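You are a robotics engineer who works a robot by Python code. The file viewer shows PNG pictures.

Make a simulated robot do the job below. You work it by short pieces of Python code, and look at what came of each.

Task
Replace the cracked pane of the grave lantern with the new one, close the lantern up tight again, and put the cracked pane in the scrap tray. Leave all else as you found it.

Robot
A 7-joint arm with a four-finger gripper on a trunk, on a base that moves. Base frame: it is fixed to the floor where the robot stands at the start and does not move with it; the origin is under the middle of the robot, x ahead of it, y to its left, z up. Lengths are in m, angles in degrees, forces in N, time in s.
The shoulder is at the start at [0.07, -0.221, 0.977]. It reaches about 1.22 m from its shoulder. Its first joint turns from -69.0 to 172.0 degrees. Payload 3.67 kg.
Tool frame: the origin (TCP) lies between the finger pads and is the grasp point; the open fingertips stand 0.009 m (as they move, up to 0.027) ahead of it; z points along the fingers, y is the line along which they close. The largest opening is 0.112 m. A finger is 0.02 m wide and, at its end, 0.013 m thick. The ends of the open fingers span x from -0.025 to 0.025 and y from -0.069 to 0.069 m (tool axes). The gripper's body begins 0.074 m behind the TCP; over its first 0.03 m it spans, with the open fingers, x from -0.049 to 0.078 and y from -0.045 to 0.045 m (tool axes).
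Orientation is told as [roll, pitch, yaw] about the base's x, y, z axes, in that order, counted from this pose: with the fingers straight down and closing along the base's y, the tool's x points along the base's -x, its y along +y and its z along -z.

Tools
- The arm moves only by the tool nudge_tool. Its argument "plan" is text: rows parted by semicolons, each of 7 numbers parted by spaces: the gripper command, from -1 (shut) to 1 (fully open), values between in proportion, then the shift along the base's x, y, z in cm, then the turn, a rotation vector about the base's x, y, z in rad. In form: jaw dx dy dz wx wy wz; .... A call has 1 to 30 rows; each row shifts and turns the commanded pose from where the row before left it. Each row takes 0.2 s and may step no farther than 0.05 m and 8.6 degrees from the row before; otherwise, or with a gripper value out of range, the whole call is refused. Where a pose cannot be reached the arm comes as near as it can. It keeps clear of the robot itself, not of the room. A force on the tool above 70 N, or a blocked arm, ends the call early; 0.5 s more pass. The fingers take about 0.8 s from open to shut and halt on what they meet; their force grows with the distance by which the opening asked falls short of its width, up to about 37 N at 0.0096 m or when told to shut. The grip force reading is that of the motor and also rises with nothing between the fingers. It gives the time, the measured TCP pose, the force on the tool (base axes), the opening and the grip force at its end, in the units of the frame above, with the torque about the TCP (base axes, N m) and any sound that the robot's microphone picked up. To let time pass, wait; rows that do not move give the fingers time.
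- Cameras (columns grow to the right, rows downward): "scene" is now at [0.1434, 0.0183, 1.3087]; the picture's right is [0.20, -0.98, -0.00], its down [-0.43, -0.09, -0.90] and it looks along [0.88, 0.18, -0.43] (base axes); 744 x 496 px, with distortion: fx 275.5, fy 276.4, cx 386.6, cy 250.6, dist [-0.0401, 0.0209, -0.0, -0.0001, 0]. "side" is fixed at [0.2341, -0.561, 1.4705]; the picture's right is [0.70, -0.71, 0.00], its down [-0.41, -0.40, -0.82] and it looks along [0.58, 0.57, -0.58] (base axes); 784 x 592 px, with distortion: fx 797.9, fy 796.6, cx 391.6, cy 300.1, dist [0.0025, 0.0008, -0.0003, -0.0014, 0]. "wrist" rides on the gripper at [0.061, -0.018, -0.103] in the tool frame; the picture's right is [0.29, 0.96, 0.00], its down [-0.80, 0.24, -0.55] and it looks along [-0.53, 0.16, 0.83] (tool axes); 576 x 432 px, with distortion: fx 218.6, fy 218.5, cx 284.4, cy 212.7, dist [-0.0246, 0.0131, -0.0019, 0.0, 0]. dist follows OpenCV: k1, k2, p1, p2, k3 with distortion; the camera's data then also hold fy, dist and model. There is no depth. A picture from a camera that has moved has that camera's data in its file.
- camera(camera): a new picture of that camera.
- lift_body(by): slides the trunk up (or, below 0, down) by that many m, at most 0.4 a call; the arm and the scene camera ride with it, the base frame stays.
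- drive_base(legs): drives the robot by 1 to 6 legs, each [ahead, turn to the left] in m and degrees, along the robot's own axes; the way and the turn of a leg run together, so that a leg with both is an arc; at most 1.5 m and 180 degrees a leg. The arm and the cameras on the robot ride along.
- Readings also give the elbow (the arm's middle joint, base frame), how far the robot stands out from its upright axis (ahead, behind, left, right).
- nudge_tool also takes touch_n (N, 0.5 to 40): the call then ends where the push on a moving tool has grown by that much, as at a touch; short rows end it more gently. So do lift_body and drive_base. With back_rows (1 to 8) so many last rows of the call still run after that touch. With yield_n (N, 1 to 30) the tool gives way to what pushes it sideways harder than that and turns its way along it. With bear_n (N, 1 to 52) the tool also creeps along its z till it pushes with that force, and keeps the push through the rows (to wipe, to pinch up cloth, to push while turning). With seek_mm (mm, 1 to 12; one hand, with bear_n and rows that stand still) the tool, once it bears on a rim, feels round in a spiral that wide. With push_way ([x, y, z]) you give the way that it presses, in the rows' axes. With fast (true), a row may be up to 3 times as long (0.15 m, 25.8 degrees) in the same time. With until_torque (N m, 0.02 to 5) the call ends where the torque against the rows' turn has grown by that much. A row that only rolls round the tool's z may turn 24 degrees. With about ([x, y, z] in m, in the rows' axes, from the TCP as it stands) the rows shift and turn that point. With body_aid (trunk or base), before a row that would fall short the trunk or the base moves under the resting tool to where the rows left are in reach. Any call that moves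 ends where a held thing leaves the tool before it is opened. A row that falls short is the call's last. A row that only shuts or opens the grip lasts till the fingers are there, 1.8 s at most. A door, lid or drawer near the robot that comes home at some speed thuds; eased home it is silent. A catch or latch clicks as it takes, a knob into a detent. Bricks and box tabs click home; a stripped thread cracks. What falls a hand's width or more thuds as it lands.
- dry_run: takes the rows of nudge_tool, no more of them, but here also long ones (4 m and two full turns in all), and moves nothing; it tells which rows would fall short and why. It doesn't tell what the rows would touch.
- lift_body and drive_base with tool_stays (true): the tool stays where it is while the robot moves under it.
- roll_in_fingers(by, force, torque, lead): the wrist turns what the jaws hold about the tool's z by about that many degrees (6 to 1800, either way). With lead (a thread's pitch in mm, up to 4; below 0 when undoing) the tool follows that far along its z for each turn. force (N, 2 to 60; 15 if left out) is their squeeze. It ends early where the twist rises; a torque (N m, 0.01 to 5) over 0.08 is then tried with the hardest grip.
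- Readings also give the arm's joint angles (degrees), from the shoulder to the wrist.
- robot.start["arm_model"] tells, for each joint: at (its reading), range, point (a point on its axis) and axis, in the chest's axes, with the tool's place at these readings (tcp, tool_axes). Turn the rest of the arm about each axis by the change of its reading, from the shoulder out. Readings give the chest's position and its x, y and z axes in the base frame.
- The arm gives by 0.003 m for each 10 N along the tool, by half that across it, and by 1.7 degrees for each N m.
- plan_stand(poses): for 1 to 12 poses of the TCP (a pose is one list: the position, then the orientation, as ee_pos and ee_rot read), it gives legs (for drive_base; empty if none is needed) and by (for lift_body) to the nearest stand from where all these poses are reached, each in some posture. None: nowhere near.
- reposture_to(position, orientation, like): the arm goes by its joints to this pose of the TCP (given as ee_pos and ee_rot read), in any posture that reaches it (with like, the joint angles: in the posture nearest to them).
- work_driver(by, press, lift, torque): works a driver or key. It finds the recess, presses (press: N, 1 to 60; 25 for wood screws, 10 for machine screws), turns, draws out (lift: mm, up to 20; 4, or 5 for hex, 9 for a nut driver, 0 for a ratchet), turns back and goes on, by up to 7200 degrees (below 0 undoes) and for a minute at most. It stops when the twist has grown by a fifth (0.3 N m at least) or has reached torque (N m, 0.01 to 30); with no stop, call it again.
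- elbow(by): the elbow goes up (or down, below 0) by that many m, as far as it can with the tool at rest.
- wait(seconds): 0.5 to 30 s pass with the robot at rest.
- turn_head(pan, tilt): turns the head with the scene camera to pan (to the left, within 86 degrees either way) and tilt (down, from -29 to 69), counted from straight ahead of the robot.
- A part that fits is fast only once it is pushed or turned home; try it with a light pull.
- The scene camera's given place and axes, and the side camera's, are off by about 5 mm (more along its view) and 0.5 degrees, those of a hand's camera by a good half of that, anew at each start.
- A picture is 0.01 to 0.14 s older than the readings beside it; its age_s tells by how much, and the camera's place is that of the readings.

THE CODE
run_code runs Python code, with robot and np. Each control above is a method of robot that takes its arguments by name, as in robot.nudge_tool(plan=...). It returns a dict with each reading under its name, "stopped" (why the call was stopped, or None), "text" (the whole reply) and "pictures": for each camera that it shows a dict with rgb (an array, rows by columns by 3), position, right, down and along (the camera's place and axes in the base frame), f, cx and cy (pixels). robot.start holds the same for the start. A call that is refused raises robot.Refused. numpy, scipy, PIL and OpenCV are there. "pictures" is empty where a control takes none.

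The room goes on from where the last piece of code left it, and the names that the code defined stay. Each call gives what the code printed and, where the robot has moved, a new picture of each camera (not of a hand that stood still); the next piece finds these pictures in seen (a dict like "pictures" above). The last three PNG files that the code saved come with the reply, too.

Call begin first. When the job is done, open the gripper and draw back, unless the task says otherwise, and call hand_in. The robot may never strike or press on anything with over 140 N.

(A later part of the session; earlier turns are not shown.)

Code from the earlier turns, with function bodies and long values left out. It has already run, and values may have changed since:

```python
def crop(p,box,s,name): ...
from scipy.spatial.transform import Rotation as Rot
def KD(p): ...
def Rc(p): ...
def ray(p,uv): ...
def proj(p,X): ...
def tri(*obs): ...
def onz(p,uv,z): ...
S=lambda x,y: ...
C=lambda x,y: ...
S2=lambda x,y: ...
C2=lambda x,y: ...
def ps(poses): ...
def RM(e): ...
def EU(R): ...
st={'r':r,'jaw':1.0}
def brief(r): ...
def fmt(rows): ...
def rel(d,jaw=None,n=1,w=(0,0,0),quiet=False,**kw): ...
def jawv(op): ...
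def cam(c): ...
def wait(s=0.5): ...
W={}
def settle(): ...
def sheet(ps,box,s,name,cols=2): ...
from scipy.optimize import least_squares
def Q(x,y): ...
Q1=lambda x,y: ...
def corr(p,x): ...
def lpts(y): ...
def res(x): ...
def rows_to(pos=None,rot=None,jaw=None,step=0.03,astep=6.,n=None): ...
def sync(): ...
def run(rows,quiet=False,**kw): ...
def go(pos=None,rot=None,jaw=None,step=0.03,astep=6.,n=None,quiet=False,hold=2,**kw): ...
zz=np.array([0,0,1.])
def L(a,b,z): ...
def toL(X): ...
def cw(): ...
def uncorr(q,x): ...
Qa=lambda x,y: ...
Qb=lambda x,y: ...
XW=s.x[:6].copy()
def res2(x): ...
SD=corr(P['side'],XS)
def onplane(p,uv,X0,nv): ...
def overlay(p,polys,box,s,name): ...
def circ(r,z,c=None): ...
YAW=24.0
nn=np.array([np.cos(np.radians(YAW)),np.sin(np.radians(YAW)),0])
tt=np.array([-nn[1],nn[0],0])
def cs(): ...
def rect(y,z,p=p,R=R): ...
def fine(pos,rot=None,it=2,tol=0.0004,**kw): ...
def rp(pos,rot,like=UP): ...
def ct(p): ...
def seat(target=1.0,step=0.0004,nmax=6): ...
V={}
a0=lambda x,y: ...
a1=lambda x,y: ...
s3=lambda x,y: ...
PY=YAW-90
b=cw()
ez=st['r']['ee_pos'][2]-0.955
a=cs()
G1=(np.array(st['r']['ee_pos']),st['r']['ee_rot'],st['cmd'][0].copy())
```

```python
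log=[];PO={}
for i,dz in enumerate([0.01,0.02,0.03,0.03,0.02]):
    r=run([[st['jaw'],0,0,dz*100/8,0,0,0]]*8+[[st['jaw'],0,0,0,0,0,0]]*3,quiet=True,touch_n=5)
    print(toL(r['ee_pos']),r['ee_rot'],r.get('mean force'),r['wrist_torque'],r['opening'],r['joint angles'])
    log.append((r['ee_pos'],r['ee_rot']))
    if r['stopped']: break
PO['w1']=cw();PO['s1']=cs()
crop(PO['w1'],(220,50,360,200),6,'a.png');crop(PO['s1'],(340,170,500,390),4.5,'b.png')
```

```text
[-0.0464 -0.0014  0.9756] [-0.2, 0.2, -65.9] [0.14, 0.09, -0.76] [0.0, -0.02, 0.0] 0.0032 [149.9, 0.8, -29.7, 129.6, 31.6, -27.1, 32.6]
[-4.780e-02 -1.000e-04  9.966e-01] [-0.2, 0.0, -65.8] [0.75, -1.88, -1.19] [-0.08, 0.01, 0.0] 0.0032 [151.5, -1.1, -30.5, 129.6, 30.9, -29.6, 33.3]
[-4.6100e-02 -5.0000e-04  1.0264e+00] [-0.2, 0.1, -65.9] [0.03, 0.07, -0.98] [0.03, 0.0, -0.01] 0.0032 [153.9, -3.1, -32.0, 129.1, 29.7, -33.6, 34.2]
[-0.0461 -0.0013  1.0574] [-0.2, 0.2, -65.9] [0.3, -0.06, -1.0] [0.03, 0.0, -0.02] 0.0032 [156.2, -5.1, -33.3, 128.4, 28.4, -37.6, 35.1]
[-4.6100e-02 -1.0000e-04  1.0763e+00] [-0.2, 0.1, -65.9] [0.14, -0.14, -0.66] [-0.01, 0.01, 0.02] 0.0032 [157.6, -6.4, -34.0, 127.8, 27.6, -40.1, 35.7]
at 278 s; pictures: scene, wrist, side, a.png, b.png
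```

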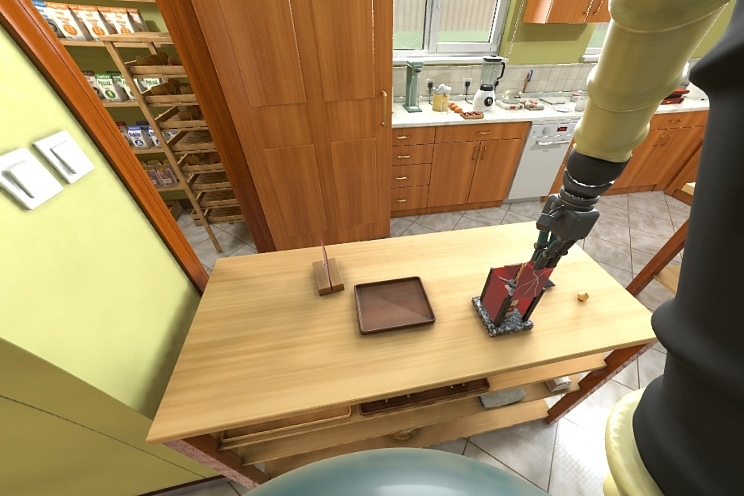

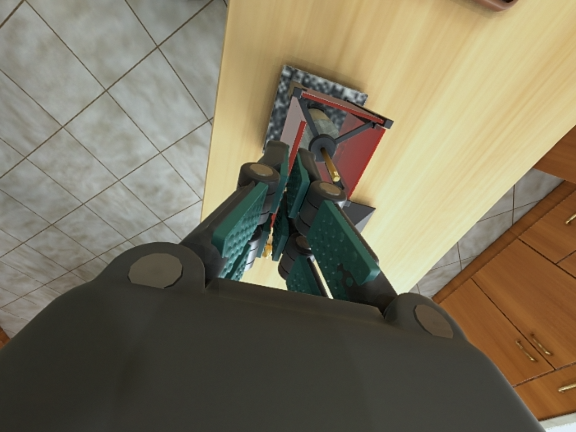

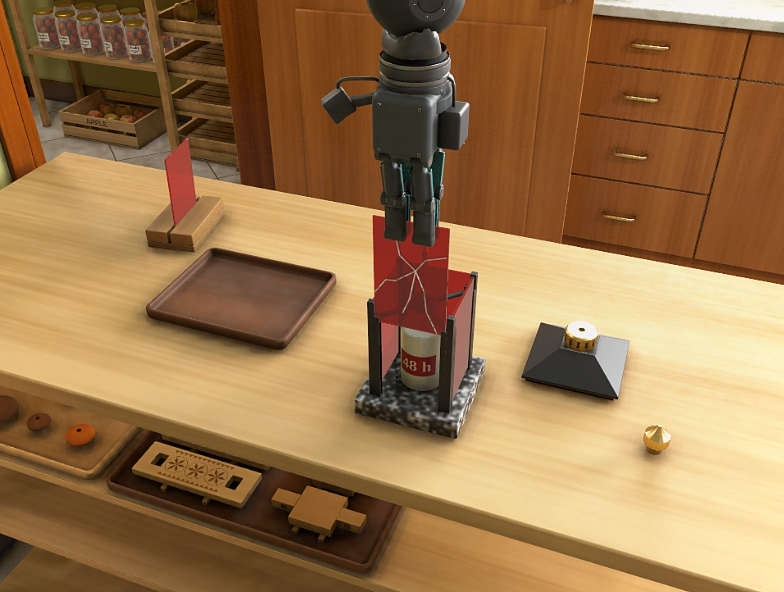

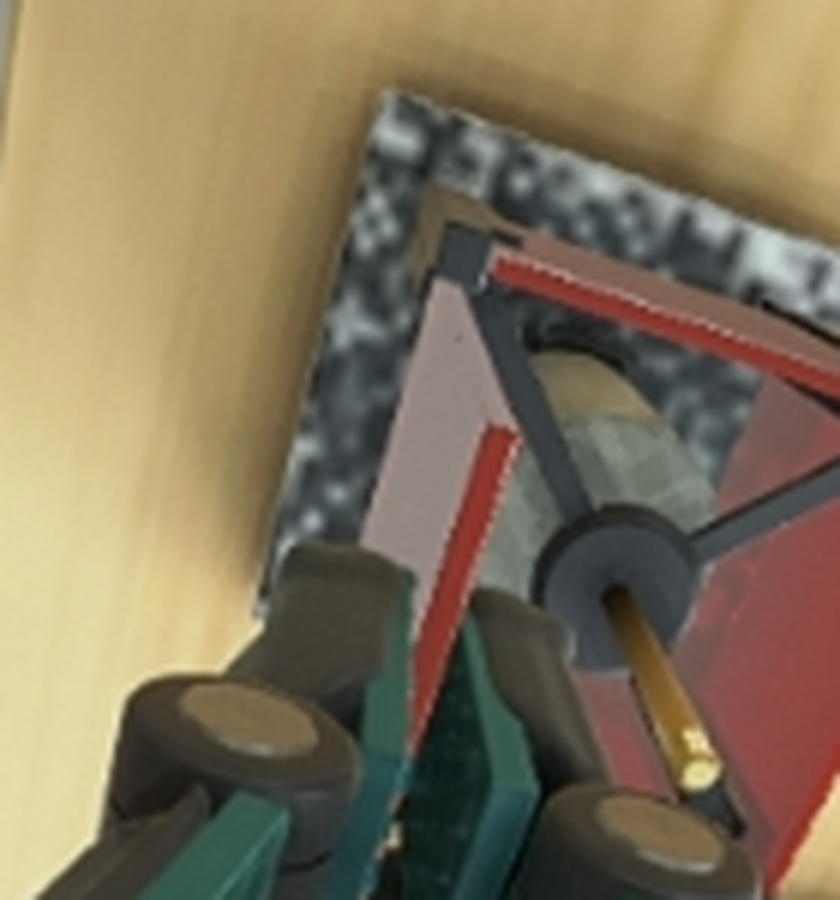

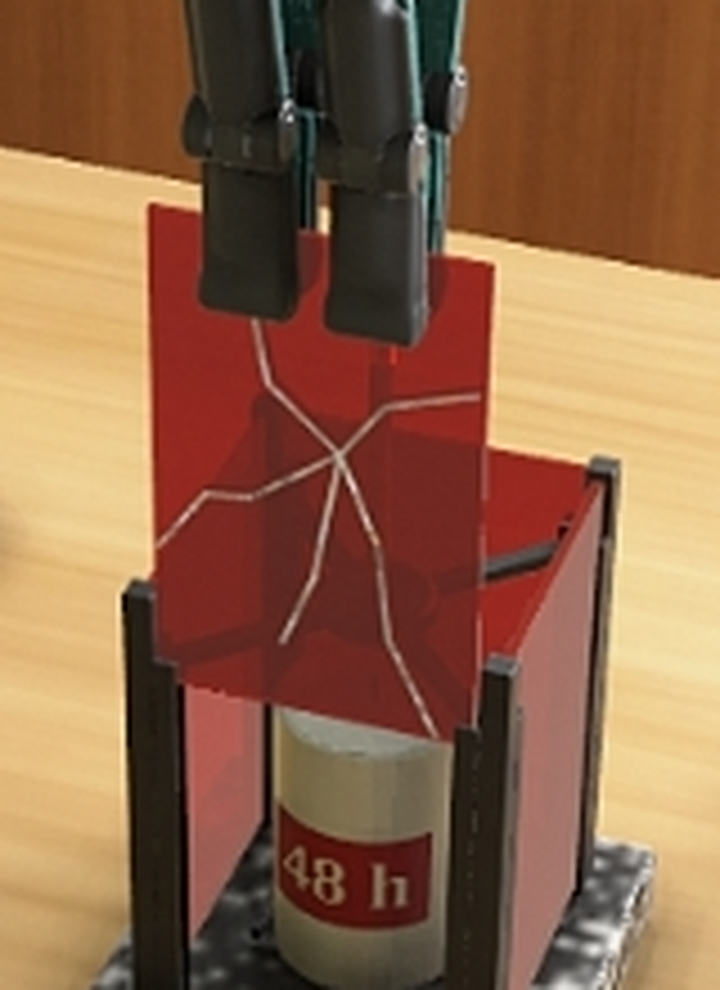

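```python
for i,dz in enumerate([0.012,0.018,0.03]):
    r=run([[st['jaw'],0,0,dz*100/6,0,0,0]]*6+[[st['jaw'],0,0,0,0,0,0]]*3,quiet=True,touch_n=5)
    print(toL(r['ee_pos']),r['ee_rot'],r.get('mean force'),r['wrist_torque'],r['opening'],r['joint angles'])
    log.append((r['ee_pos'],r['ee_rot']))
    PO['w%d'%(i+2)]=cw();PO['s%d'%(i+2)]=cs()
    if r['stopped']: break
sheet([PO['s2'],PO['s3']],(355,170,485,360),5,'a.png')
sheet([PO['w2'],PO['w3'],PO['w4']],(265,70,335,160),7,'b.png',cols=3)
crop(W[0],(310,80,460,200),7,'c.png')
```

```text
[-4.6500e-02  2.0000e-04  1.0884e+00] [-0.2, 0.1, -65.9] [-0.06, -0.77, -0.39] [-0.06, -0.05, 0.01] 0.0032 [158.4, -7.2, -34.4, 127.5, 27.1, -41.6, 36.1]
[-0.0452 -0.0014  1.107 ] [-0.2, 0.1, -65.9] [0.49, -0.06, -0.53] [0.0, 0.01, 0.0] 0.0032 [159.4, -8.6, -35.4, 126.7, 27.0, -44.3, 36.0]
[-4.6700e-02  4.0000e-04  1.1378e+00] [-0.2, 0.1, -65.9] [-0.47, 0.22, -0.91] [0.03, 0.03, 0.01] 0.0032 [161.4, -10.1, -36.4, 125.5, 25.8, -48.1, 36.8]
at 284 s; pictures: scene, wrist, side, a.png, b.png, c.png
```

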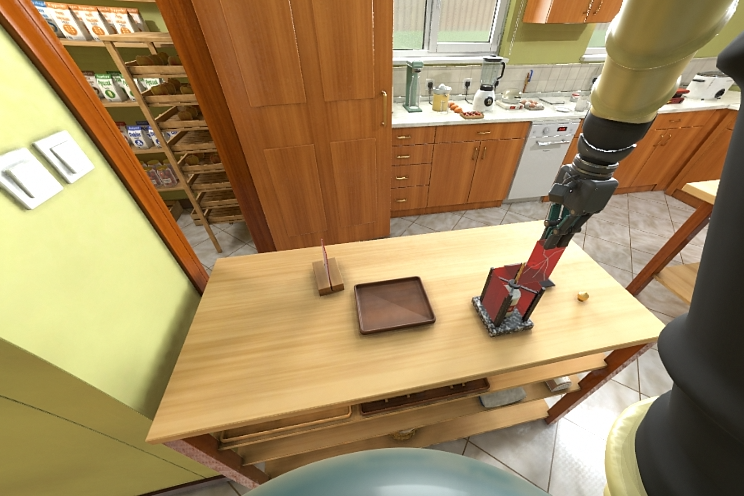

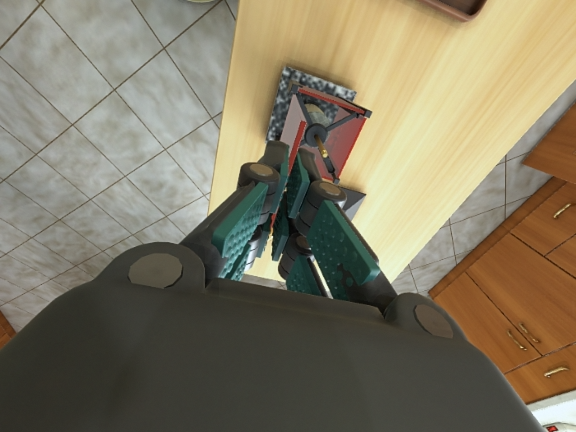

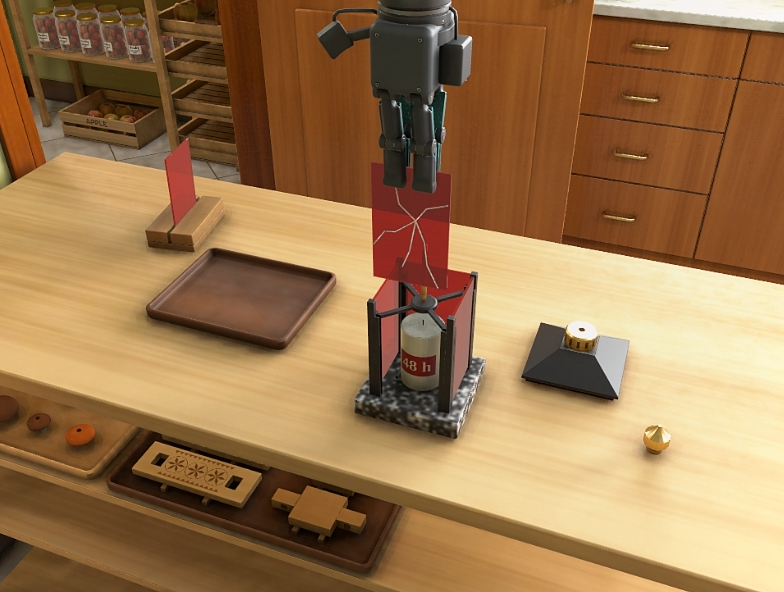

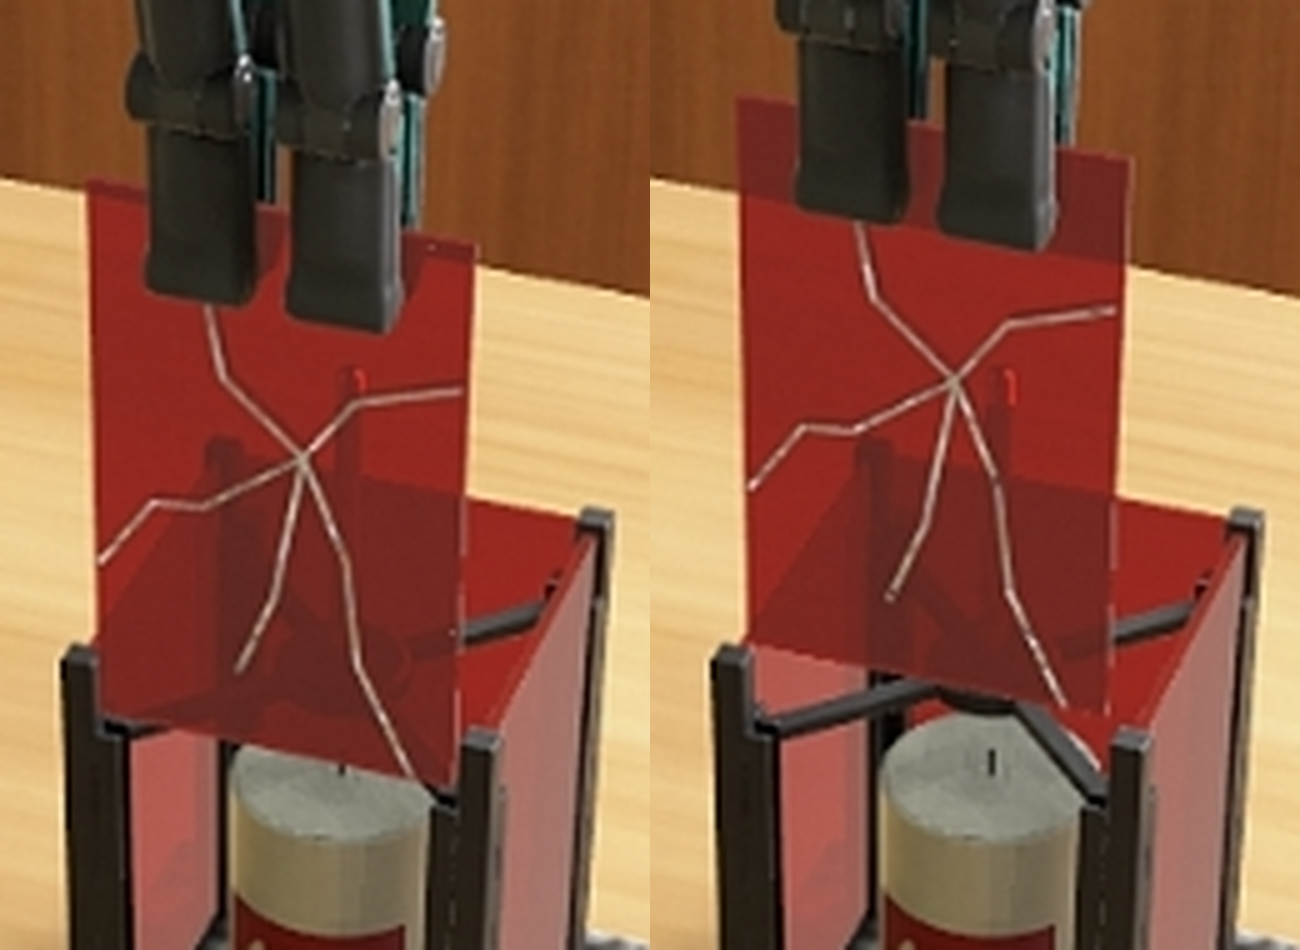

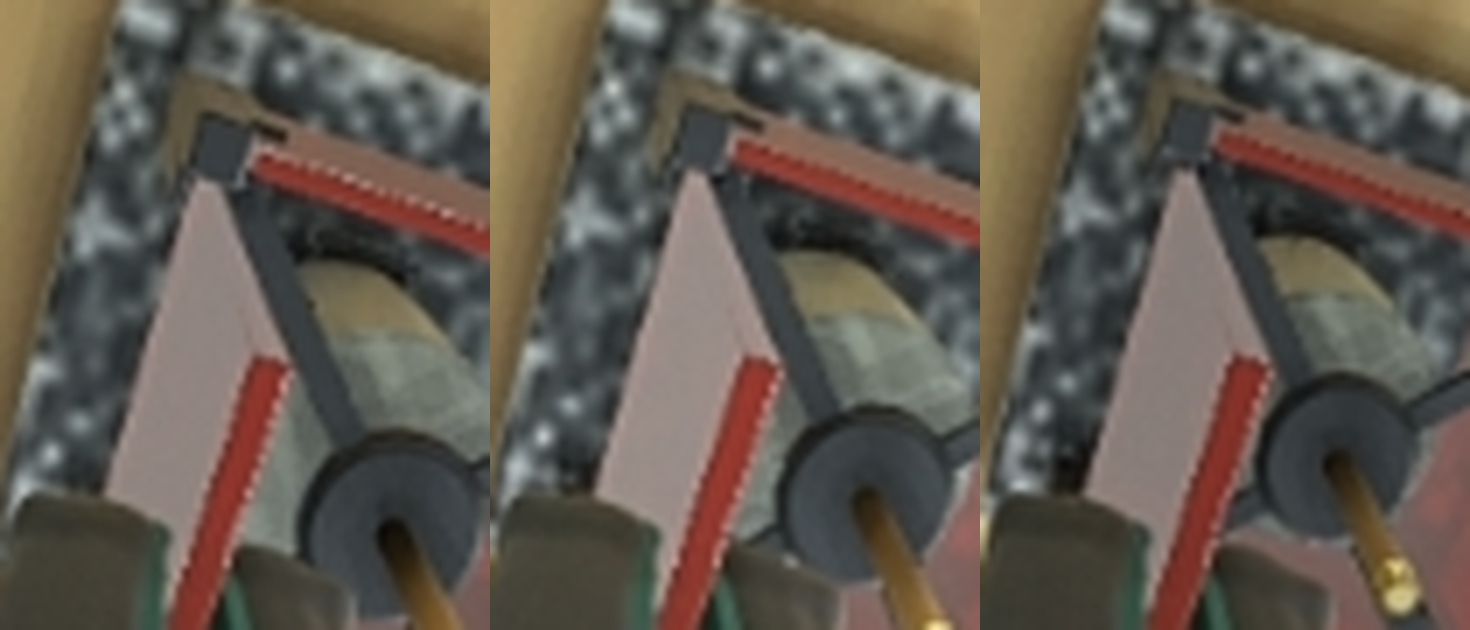

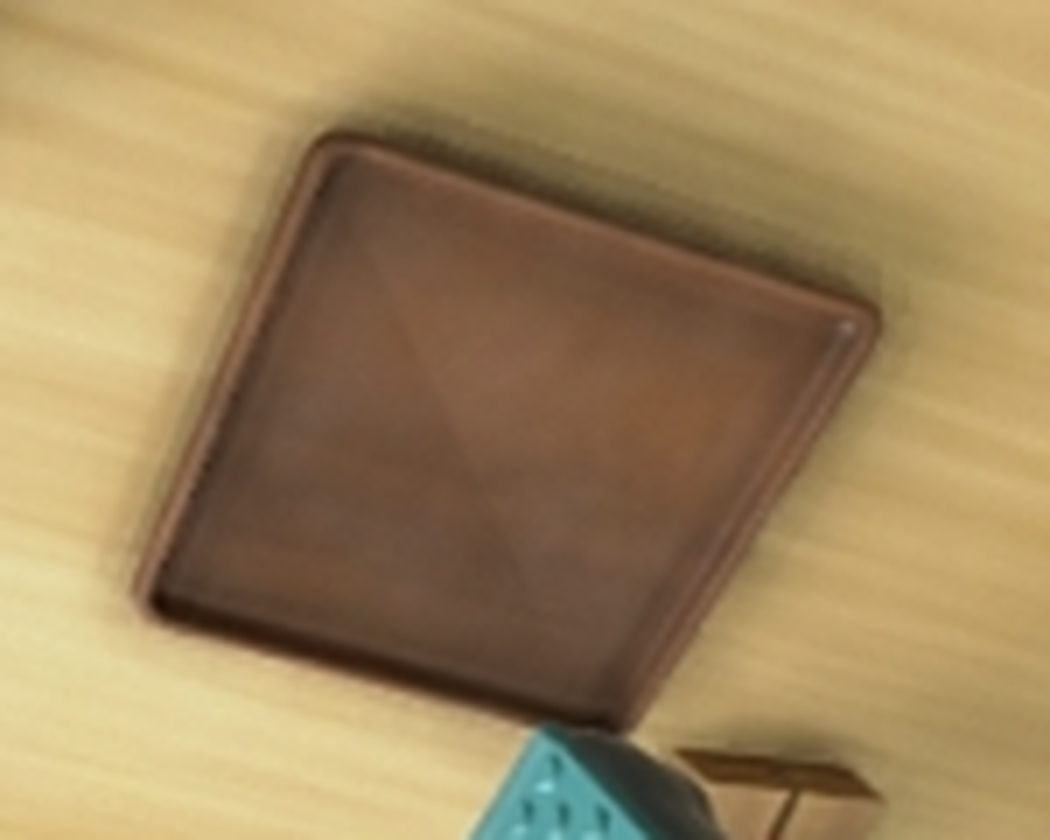

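```python
w0=corr(W[0],XW); t0=lambda x,y:(310+x/7-.5,80+y/7-.5)
for n,a,b in [('FR',(325,138),(655,895)),('FL',(878,312),(108,752)),('BL',(625,735),(370,513)),('BR',(138,603),(862,620))]:
    X,e=tri((w0,t0(*a)),(SD,S2(*b)));print(n,toL(X),e, toL(onz(w0,t0(*a),0.812)),toL(onz(SD,S2(*b),0.812)))
s4=lambda x,y:(355+(x%650)/5-.5,170+y/5-.5)
for uv in [(737,96),(1133,160),(752,643),(1108,714)]:
    print('pane',toL(onplane(PO['s3'],s4(*uv),L(-0.047,0,0),nn)))
def Rlay(az,al):
    h=np.cos(np.radians(az))*nn+np.sin(np.radians(az))*tt
    z=h*np.cos(np.radians(al))-zz*np.sin(np.radians(al))
    y=h*np.sin(np.radians(al))+zz*np.cos(np.radians(al))
    return np.c_[np.cross(y,z),y,z]
print(EU(Rlay(0,90)),EU(Rlay(20,20)))
```

```text
FR [0.0165 0.1976 0.8101] [0.0001, 0.0001] [0.0164 0.1969 0.812 ] [0.0144 0.1965 0.812 ]
FL [0.0168 0.4072 0.8162] [0.0012, 0.0012] [0.0171 0.4087 0.812 ] [0.022 0.413 0.812]
BL [0.1848 0.4047 0.8179] [0.0007, 0.0007] [0.1868 0.4097 0.812 ] [0.1927 0.4096 0.812 ]
BR [0.1824 0.1948 0.8161] [0.0008, 0.0008] [0.184  0.1952 0.812 ] [0.188  0.1984 0.812 ]
pane [-0.047   0.0407  1.0962]
pane [-0.047  -0.0415  1.0967]
pane [-0.047   0.0402  0.9629]
pane [-0.047  -0.041   0.9637]
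[  0.   0. -66.] [ 70.   0. -46.]
at 284 s; pictures: none, as the robot has not moved
```

```python
TT=0.30
def laypose(al,ne=0.168,ze=0.83):
    R=Rlay(0,al); return L(ne,TT,ze)-0.144*R[:,2],R
save=[st['cmd'][0].copy(),st['cmd'][1].copy()]
rows=[]
for p,R in [(L(-0.046,0.15,1.138),Rlay(0,90)),(L(0.10,TT,1.10),Rlay(0,90)),laypose(60,0.15,0.90),laypose(35,0.168,0.85),laypose(35,0.168,0.80),(laypose(35,0.168,0.80)[0]+np.array([-0.03,-0.012,-0.03]),Rlay(0,35))]:
    rr_=rows_to(p,R,n=1);rows+=rr_;st['cmd']=[p,R]
st['cmd']=save
print(robot.dry_run(plan=fmt(rows))['text'])
```

```text
would fall short: row 1, 4 (row 1: the arm would meet the robot's body; short by 0.019 m and 0.0 degrees; another posture of the arm reaches the last pose; with body_aid the robot looks for a place from which the rows are in reach)
at 284 s; pictures: scene, wrist, side
```

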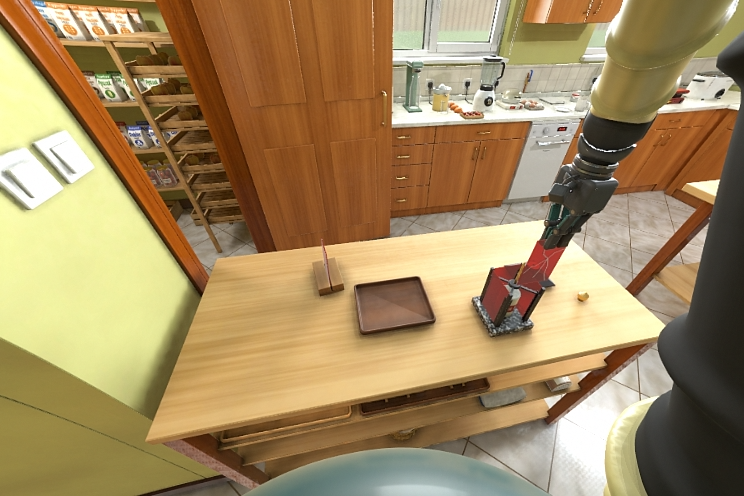

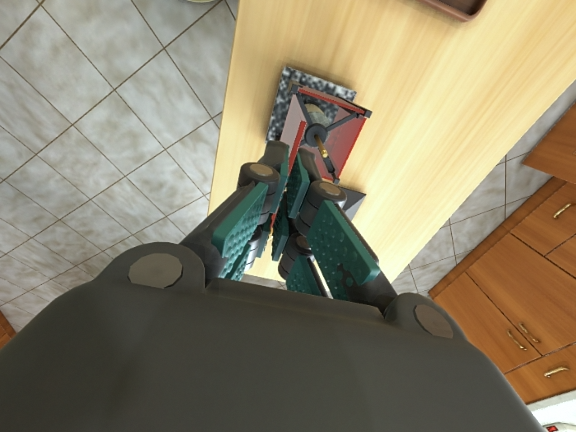

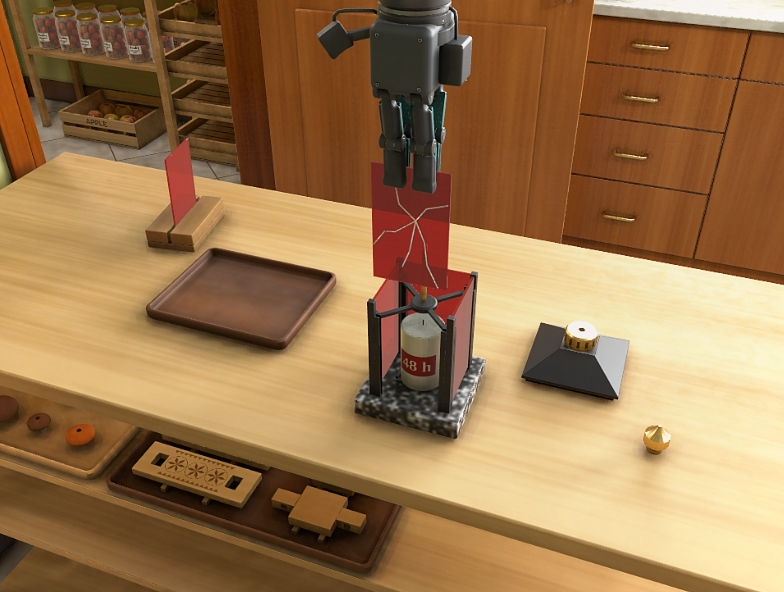

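```python
AM=robot.start['arm_model']
def fk(q,r=None):
    r=st['r'] if r is None else r
    Rch=np.array(r['chest axes']).T; pch=np.array(r['chest position'])
    T=np.eye(4);pts=[]
    for i in range(7):
        ax=np.array(AM['axis'][i]);ax/=np.linalg.norm(ax);pt=np.array(AM['point'][i])
        pts.append(pch+Rch@(T[:3,:3]@pt+T[:3,3]))
        Ri=Rot.from_rotvec(ax*np.radians(q[i]-AM['at'][i])).as_matrix();Ti=np.eye(4);Ti[:3,:3]=Ri;Ti[:3,3]=pt-Ri@pt;T=T@Ti
    return pch+Rch@(T[:3,:3]@np.array(AM['tcp'])+T[:3,3]),Rch@T[:3,:3]@np.array(AM['tool_axes']).T,pts
rng=np.array(AM['range'])
def ik(p,R,q0,j2):
    def f(q):
        a,b,_=fk(q);return np.r_[(a-p)*1000,np.degrees(Rot.from_matrix(b@R.T).as_rotvec())*5,(q[1]-j2)*0.1]
    s=least_squares(f,np.clip(q0,rng[:,0]+.1,rng[:,1]-.1),bounds=(rng[:,0],rng[:,1]));return s.x.round(1),round(np.linalg.norm(s.fun[:6]),1),fk(s.x)[2][3].round(3)
print(fk(st['r']['joint angles'])[0],st['r']['ee_pos'],st['r']['elbow'])
for nm,(p,R) in [('now',(L(-0.046,0,1.14),Rlay(0,90))),('over',(L(0.10,TT,1.10),Rlay(0,90))),('60',laypose(60,0.15,0.90)),('35h',laypose(35,0.168,0.85)),('35',laypose(35,0.168,0.80))]:
    for j2 in (0,20,40):
        print(nm,j2,ik(p,R,[160,j2,-20,121,-15,-45,70],j2))
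```

```text
[ 0.74689488 -0.08316062  1.13742354] [0.747, -0.0826, 1.1378] [0.4087, 0.0877, 1.6575]
now 0 (array([168.1,  -0. , -28.4, 125.4,   8.1, -44.4,  54.3]), np.float64(0.0), array([ 0.393, -0.015,  1.679]))
now 20 (array([170. ,   3.8, -25.9, 125.4,   1.5, -44. ,  60.8]), np.float64(0.1), array([ 0.389, -0.051,  1.681]))
now 40 (array([170. ,   3.8, -25.9, 125.3,   1.4, -44. ,  60.8]), np.float64(0.1), array([ 0.389, -0.051,  1.681]))
over 0 (array([157.6,  -0. ,  10.7, 114.5,  -5.9, -43.6, 102.3]), np.float64(0.0), array([0.469, 0.042, 1.644]))
over 20 (array([150.6,  20. ,  27.5, 114.5, -38.3, -52.4, 130.7]), np.float64(0.0), array([ 0.569, -0.099,  1.592]))
over 40 (array([129.5,  40. ,  58.3, 114.5, -64.3, -75.3, 150.8]), np.float64(0.0), array([ 0.684, -0.213,  1.428]))
60 0 (array([157.1,  -0. ,  12.3, 134.5,  52.6,  11.2,  43.7]), np.float64(0.0), array([0.472, 0.045, 1.642]))
60 20 (array([150.4,  20. ,  24.6, 134.5,  72.3,  31.8,  15.1]), np.float64(0.0), array([ 0.572, -0.1  ,  1.59 ]))
60 40 (array([134.4,  40. ,  45.5, 134.5,  72. ,  56.6,   3.7]), np.float64(0.0), array([ 0.667, -0.224,  1.449]))
35h 0 (array([ 1.371e+02, -1.000e-01,  1.400e+01,  1.440e+02,  1.400e+01,
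        6.260e+01,  8.050e+01]), np.float64(4.6), array([0.606, 0.101, 1.534]))
35h 20 (array([130. ,  19.9,  24.7, 144. ,  18.9,  69.1,  56.7]), np.float64(4.6), array([ 0.689, -0.051,  1.469]))
35h 40 (array([114.9,  39.7,  42.9, 144. ,  20.5,  77.8,  31.9]), np.float64(4.6), array([ 0.735, -0.195,  1.328]))
35 0 (array([129.3,   0. ,  13.4, 142.3,  12.1,  68.7,  80.8]), np.float64(0.0), array([0.648, 0.117, 1.479]))
35 20 (array([122.4,  20. ,  24.3, 142.3,  14.2,  73.9,  57.6]), np.float64(0.0), array([ 0.722, -0.039,  1.414]))
35 40 (array([107.2,  40. ,  43. , 142.3,  13.8,  80.2,  32.2]), np.float64(0.0), array([ 0.75 , -0.191,  1.274]))
at 284 s; pictures: none, as the robot has not moved
```

```python
r=robot.lift_body(by=0.08); st['r']=r; brief(r)
q,e,el=ik(L(0.08,0.22,1.17),Rlay(0,90),[160,15,10,121,-15,-45,100],18);print(q,e,el)
rp(L(0.08,0.22,1.17),[0,0,PY],like=[float(x) for x in q])
def dry(poses):
    save=[st['cmd'][0].copy(),st['cmd'][1].copy()];rows=[]
    for p,R in poses:
        R=RM(R) if np.ndim(R)==1 else R
        rows+=rows_to(p,R,n=1);st['cmd']=[np.array(p),R]
    st['cmd']=save;print(robot.dry_run(plan=fmt(rows))['text'])
dry([(L(0.10,TT,1.06),Rlay(0,90)),laypose(60,0.15,0.87),laypose(35,0.168,0.84),laypose(35,0.168,0.80),(laypose(35,0.168,0.80)[0]+np.array([-0.03,-0.012,-0.03]),Rlay(0,35))])
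```

```text
t 285.4 pos [0.7472, -0.0832, 1.2161] rot [-0.2, 0.2, -65.9] F [0.1, -0.4, -0.3] T [0.01, 0.03, 0.0] open 0.0032 ff 33.9 stop None
[156.8  18.   14.1 118.4 -30.9 -46.4 117.1] 0.0 [ 0.527 -0.106  1.7  ]
t 288.2 pos [0.7728, 0.1687, 1.1694] rot [0.1, 0.2, -65.9] F [0.5, -0.5, -1.8] T [-0.01, -0.02, -0.02] open 0.0032 ff 33.6 stop None
[156.6, 18.6, 14.5, 118.3, -31.7, -46.4, 117.6] [0.5282, -0.1117, 1.6999]
every row is in reach
at 288 s; pictures: scene, wrist, side
```

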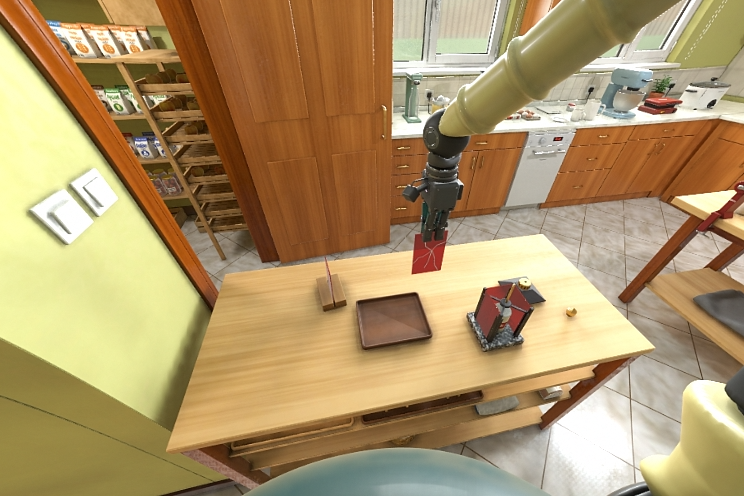

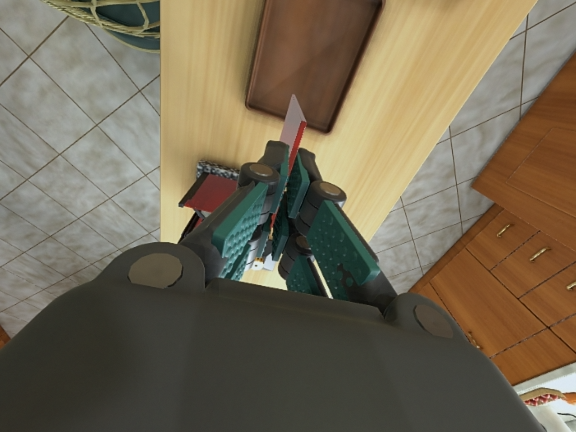

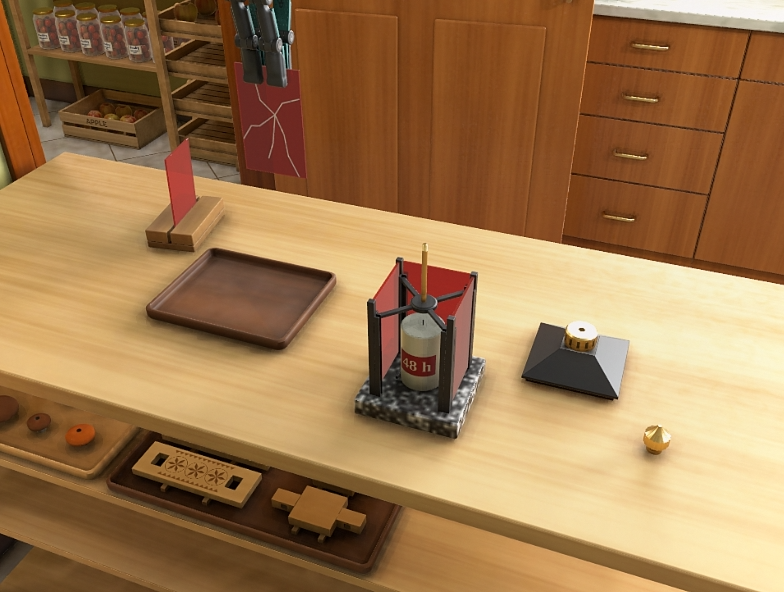

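```python
for p,R in [(L(0.10,TT,1.06),Rlay(0,90)),laypose(60,0.15,0.87),laypose(35,0.166,0.83)]:
    r=go(p,R,step=0.02,astep=3.5); print(r['joint angles'],r['elbow'])
    if r['stopped']: break
a=cs();crop(a,(100,130,400,380),3.5,'a.png')
```

```text
t 290.3 pos [0.7583, 0.2502, 1.0612] rot [0.1, 0.2, -65.9] F [0.6, -0.2, -0.6] T [0.04, -0.01, 0.02] open 0.0032 ff 33.6 stop None
   > mean force: [0.16, 0.04, -0.72]
   > joints allow a turn about the tool's z of: [90.0, -330.0]
[144.8, 9.3, 17.6, 117.1, -31.6, -34.6, 124.3] [0.5874, 0.0044, 1.6595]
t 294.0 pos [0.7393, 0.2417, 0.9938] rot [30.2, 0.0, -66.0] F [0.0, -0.6, -1.0] T [0.04, 0.05, -0.02] open 0.0032 ff 33.5 stop None
   > mean force: [0.17, 0.11, -1.29]
   > joints allow a turn about the tool's z of: [170.0, -40.0]
[143.9, -6.9, 8.6, 134.0, 11.9, 20.9, 86.8] [0.5373, 0.1376, 1.6536]
t 296.2 pos [0.7124, 0.2285, 0.9129] rot [54.9, -0.1, -65.8] F [0.3, 0.0, -1.0] T [-0.01, 0.05, 0.0] open 0.0032 ff 33.7 stop None
   > mean force: [0.37, 0.2, -0.41]
   > joints allow a turn about the tool's z of: [210.0, -20.0]
[123.5, -9.5, 8.1, 139.5, 10.0, 71.3, 91.4] [0.6377, 0.2017, 1.5142]
at 296 s; pictures: scene, wrist, side, a.png
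```

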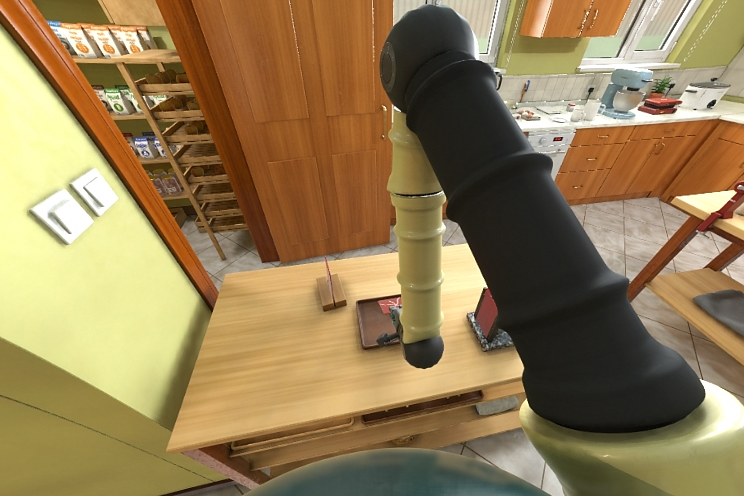

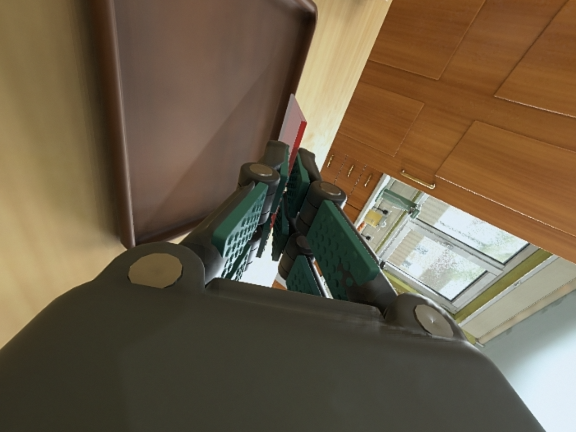

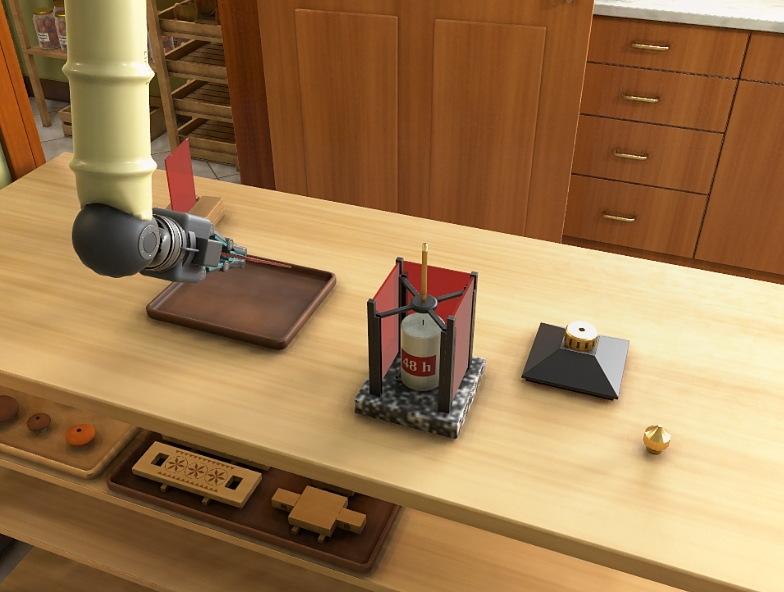

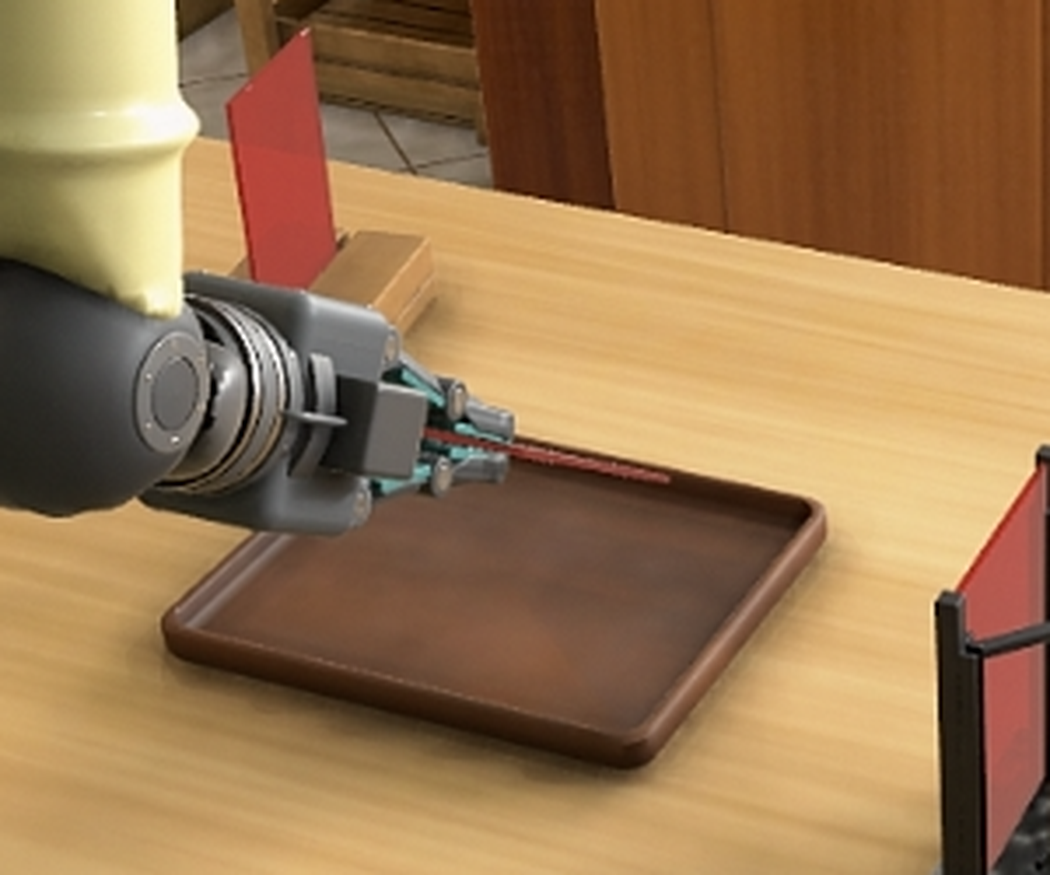

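```python
AL=28
p,R=laypose(AL,0.167,0.812)
r=go(p,R,step=0.006,astep=2,touch_n=3); print(r['joint angles'])
def edge():
    R=RM(st['r']['ee_rot']);return toL(np.array(st['r']['ee_pos'])+0.144*R[:,2])
print(edge())
for i in range(14):
    r=run([[st['jaw'],0,0,-0.1,0,0,0]]+[[st['jaw'],0,0,0,0,0,0]]*3,quiet=True)
    print(edge(),r['mean force'],r['wrist_torque'])
    if r['mean force'][2]>0.1 or np.linalg.norm(r['wrist_torque'][:2])>0.13: break
a=cs();crop(a,(100,170,400,380),3.5,'a.png')
```

```text
t 298.1 pos [0.7049, 0.2254, 0.8805] rot [62.1, 0.0, -65.9] F [0.4, 0.5, -0.6] T [-0.05, 0.07, -0.03] open 0.0032 ff 33.5 stop None
   > mean force: [-0.03, -0.21, -0.88]
   > joints allow a turn about the tool's z of: [210.0, -270.0]
[114.8, -7.8, 8.3, 137.8, 9.6, 85.5, 89.5]
[0.1674 0.2991 0.8131]
[0.1683 0.3003 0.8114] [0.09, 0.26, -0.88] [0.01, 0.01, -0.01]
[0.1676 0.2993 0.811 ] [0.45, 0.17, -0.53] [-0.03, 0.05, -0.02]
[0.1679 0.2989 0.8105] [-0.01, -0.11, -0.77] [-0.02, 0.04, -0.03]
[0.1671 0.2997 0.8086] [0.05, -0.25, -0.74] [0.0, 0.04, 0.0]
[0.1678 0.3005 0.8072] [-0.07, -0.11, -1.05] [-0.03, 0.05, 0.0]
[0.1671 0.3    0.8066] [-0.08, 0.17, -0.11] [0.01, -0.04, 0.02]
[0.1672 0.3001 0.8044] [0.02, -0.6, -0.1] [0.03, -0.03, 0.04]
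[0.1669 0.3006 0.8037] [-0.5, 0.25, 0.52] [0.02, -0.08, 0.04]
at 305 s; pictures: scene, wrist, side, a.png
```

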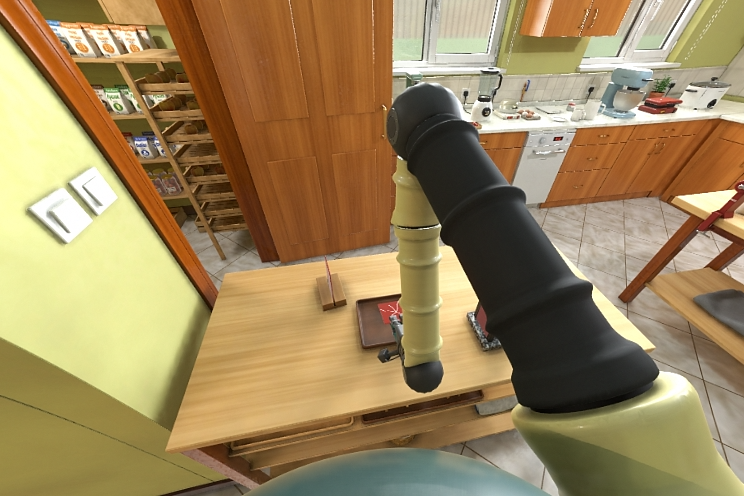

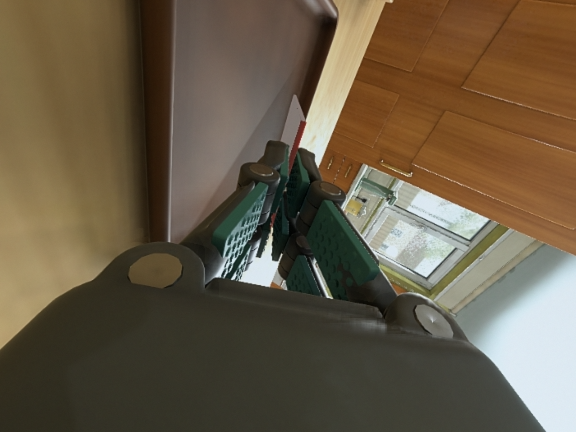

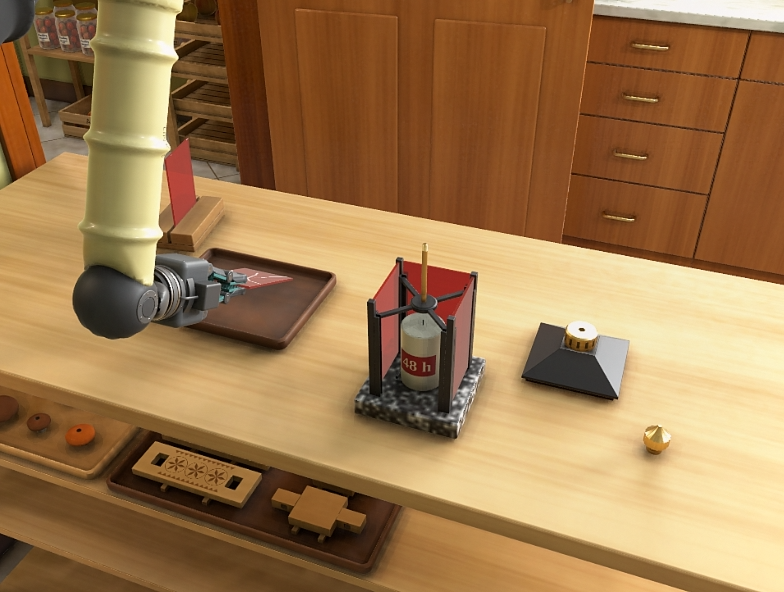

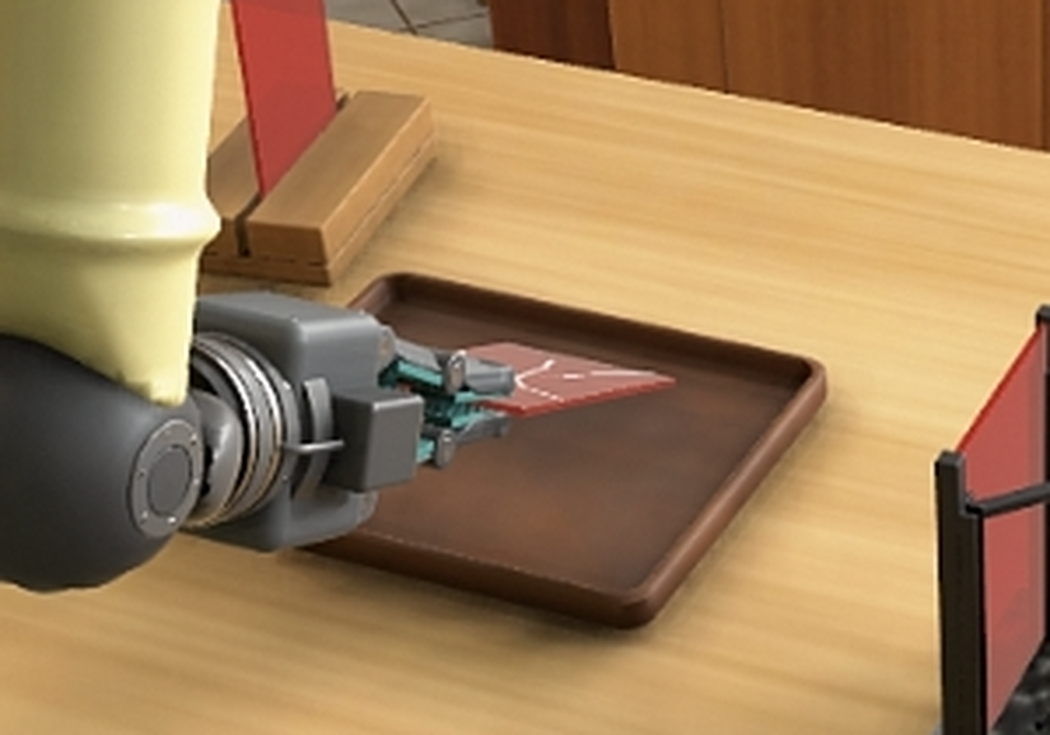

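```python
run([[jawv(o),0,0,0,0,0,0] for o in (0.005,0.008,0.012,0.016,0.02,0.024,0.028,0.028)])
r=rel(-0.007*nn-0.023*zz,n=12,touch_n=3)
print(toL(r['ee_pos']))
a=cs();crop(a,(100,170,400,380),3.5,'a.png')
```

```text
t 307.7 pos [0.7049, 0.2254, 0.8714] rot [62.2, 0.1, -65.9] F [0.0, -0.5, 0.0] T [-0.06, 0.0, 0.03] open 0.028 ff 0.2 stop None
   > mean force: [-0.07, -0.14, -0.25]
   > joints allow a turn about the tool's z of: [210.0, -270.0]
t 310.8 pos [0.6989, 0.2244, 0.8489] rot [62.2, 0.1, -65.9] F [0.0, -0.3, -0.6] T [0.02, 0.01, -0.01] open 0.028 ff 0.3 stop None
   > joints allow a turn about the tool's z of: [210.0, -270.0]
[0.0343 0.3004 0.8489]
at 311 s; pictures: scene, wrist, side, a.png
```

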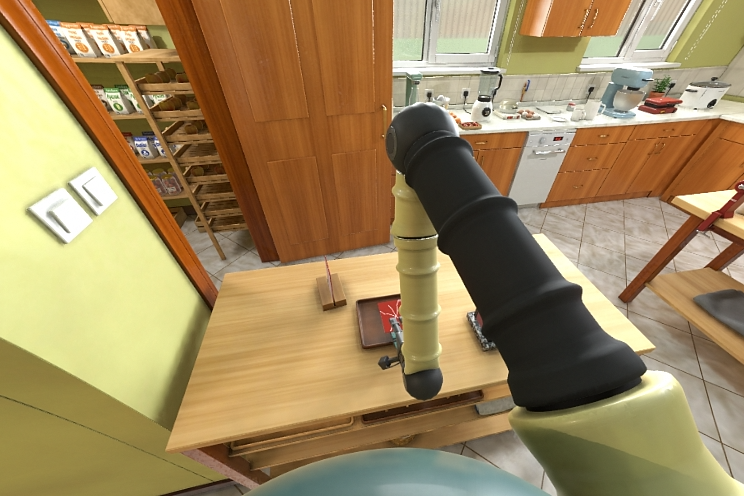

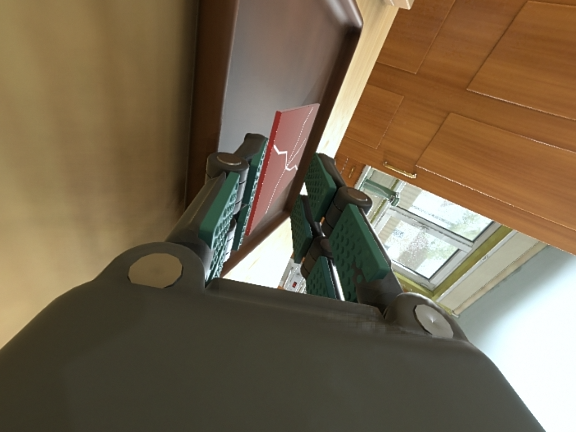

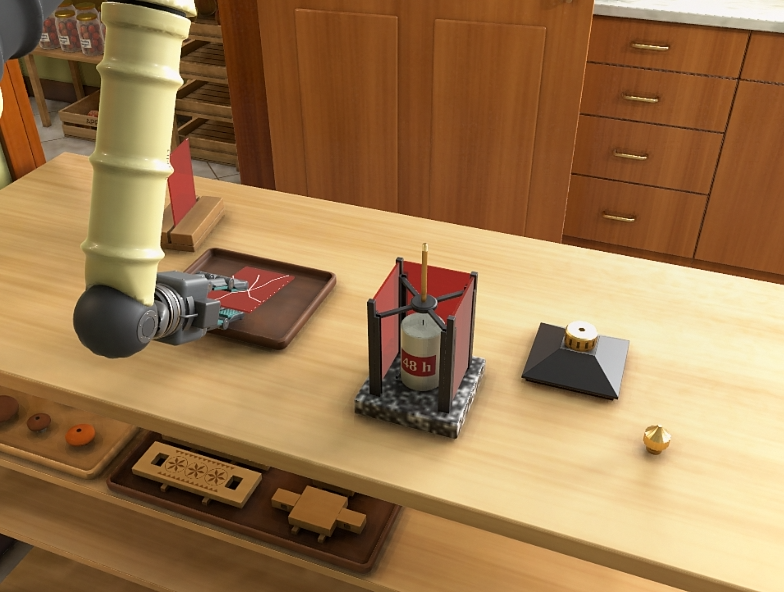

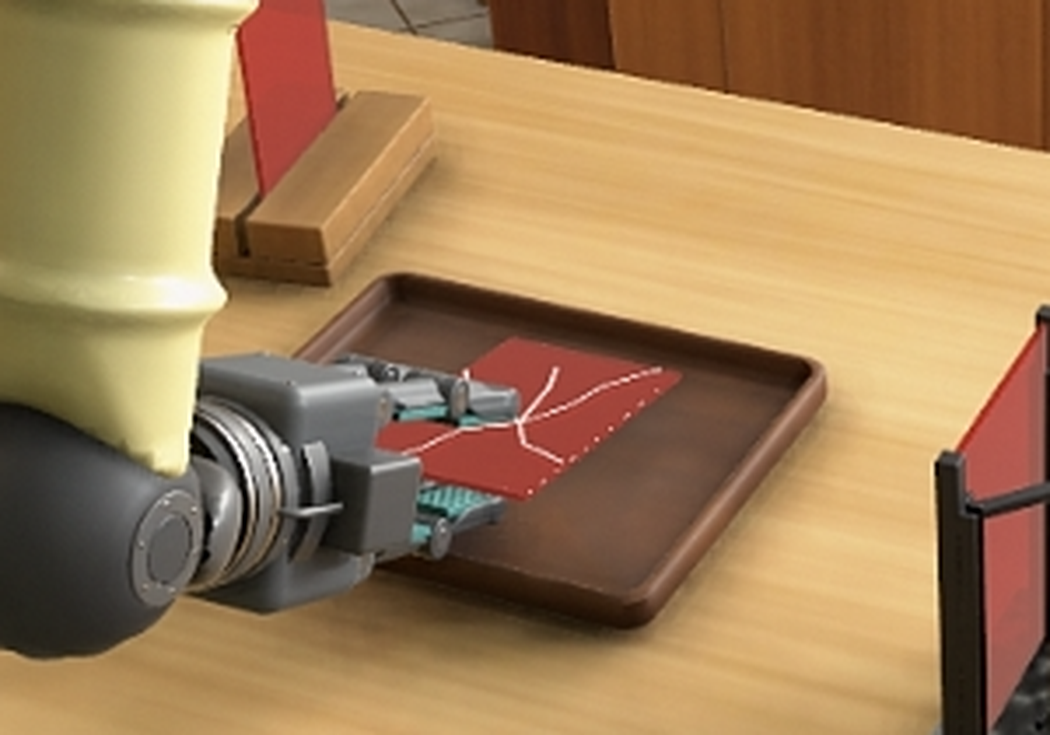

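```python
r=rel(-0.016*nn+0.004*zz,n=8,touch_n=3)
print(toL(r['ee_pos']))
a=cs();crop(a,(100,170,400,380),3.5,'a.png')
```

```text
t 312.9 pos [0.6834, 0.217, 0.8533] rot [62.2, 0.1, -65.9] F [-0.3, -0.2, -0.2] T [0.01, -0.01, 0.01] open 0.028 ff 0.0 stop None
   > joints allow a turn about the tool's z of: [210.0, -270.0]
[0.0171 0.3    0.8533]
at 313 s; pictures: scene, wrist, side, a.png
```

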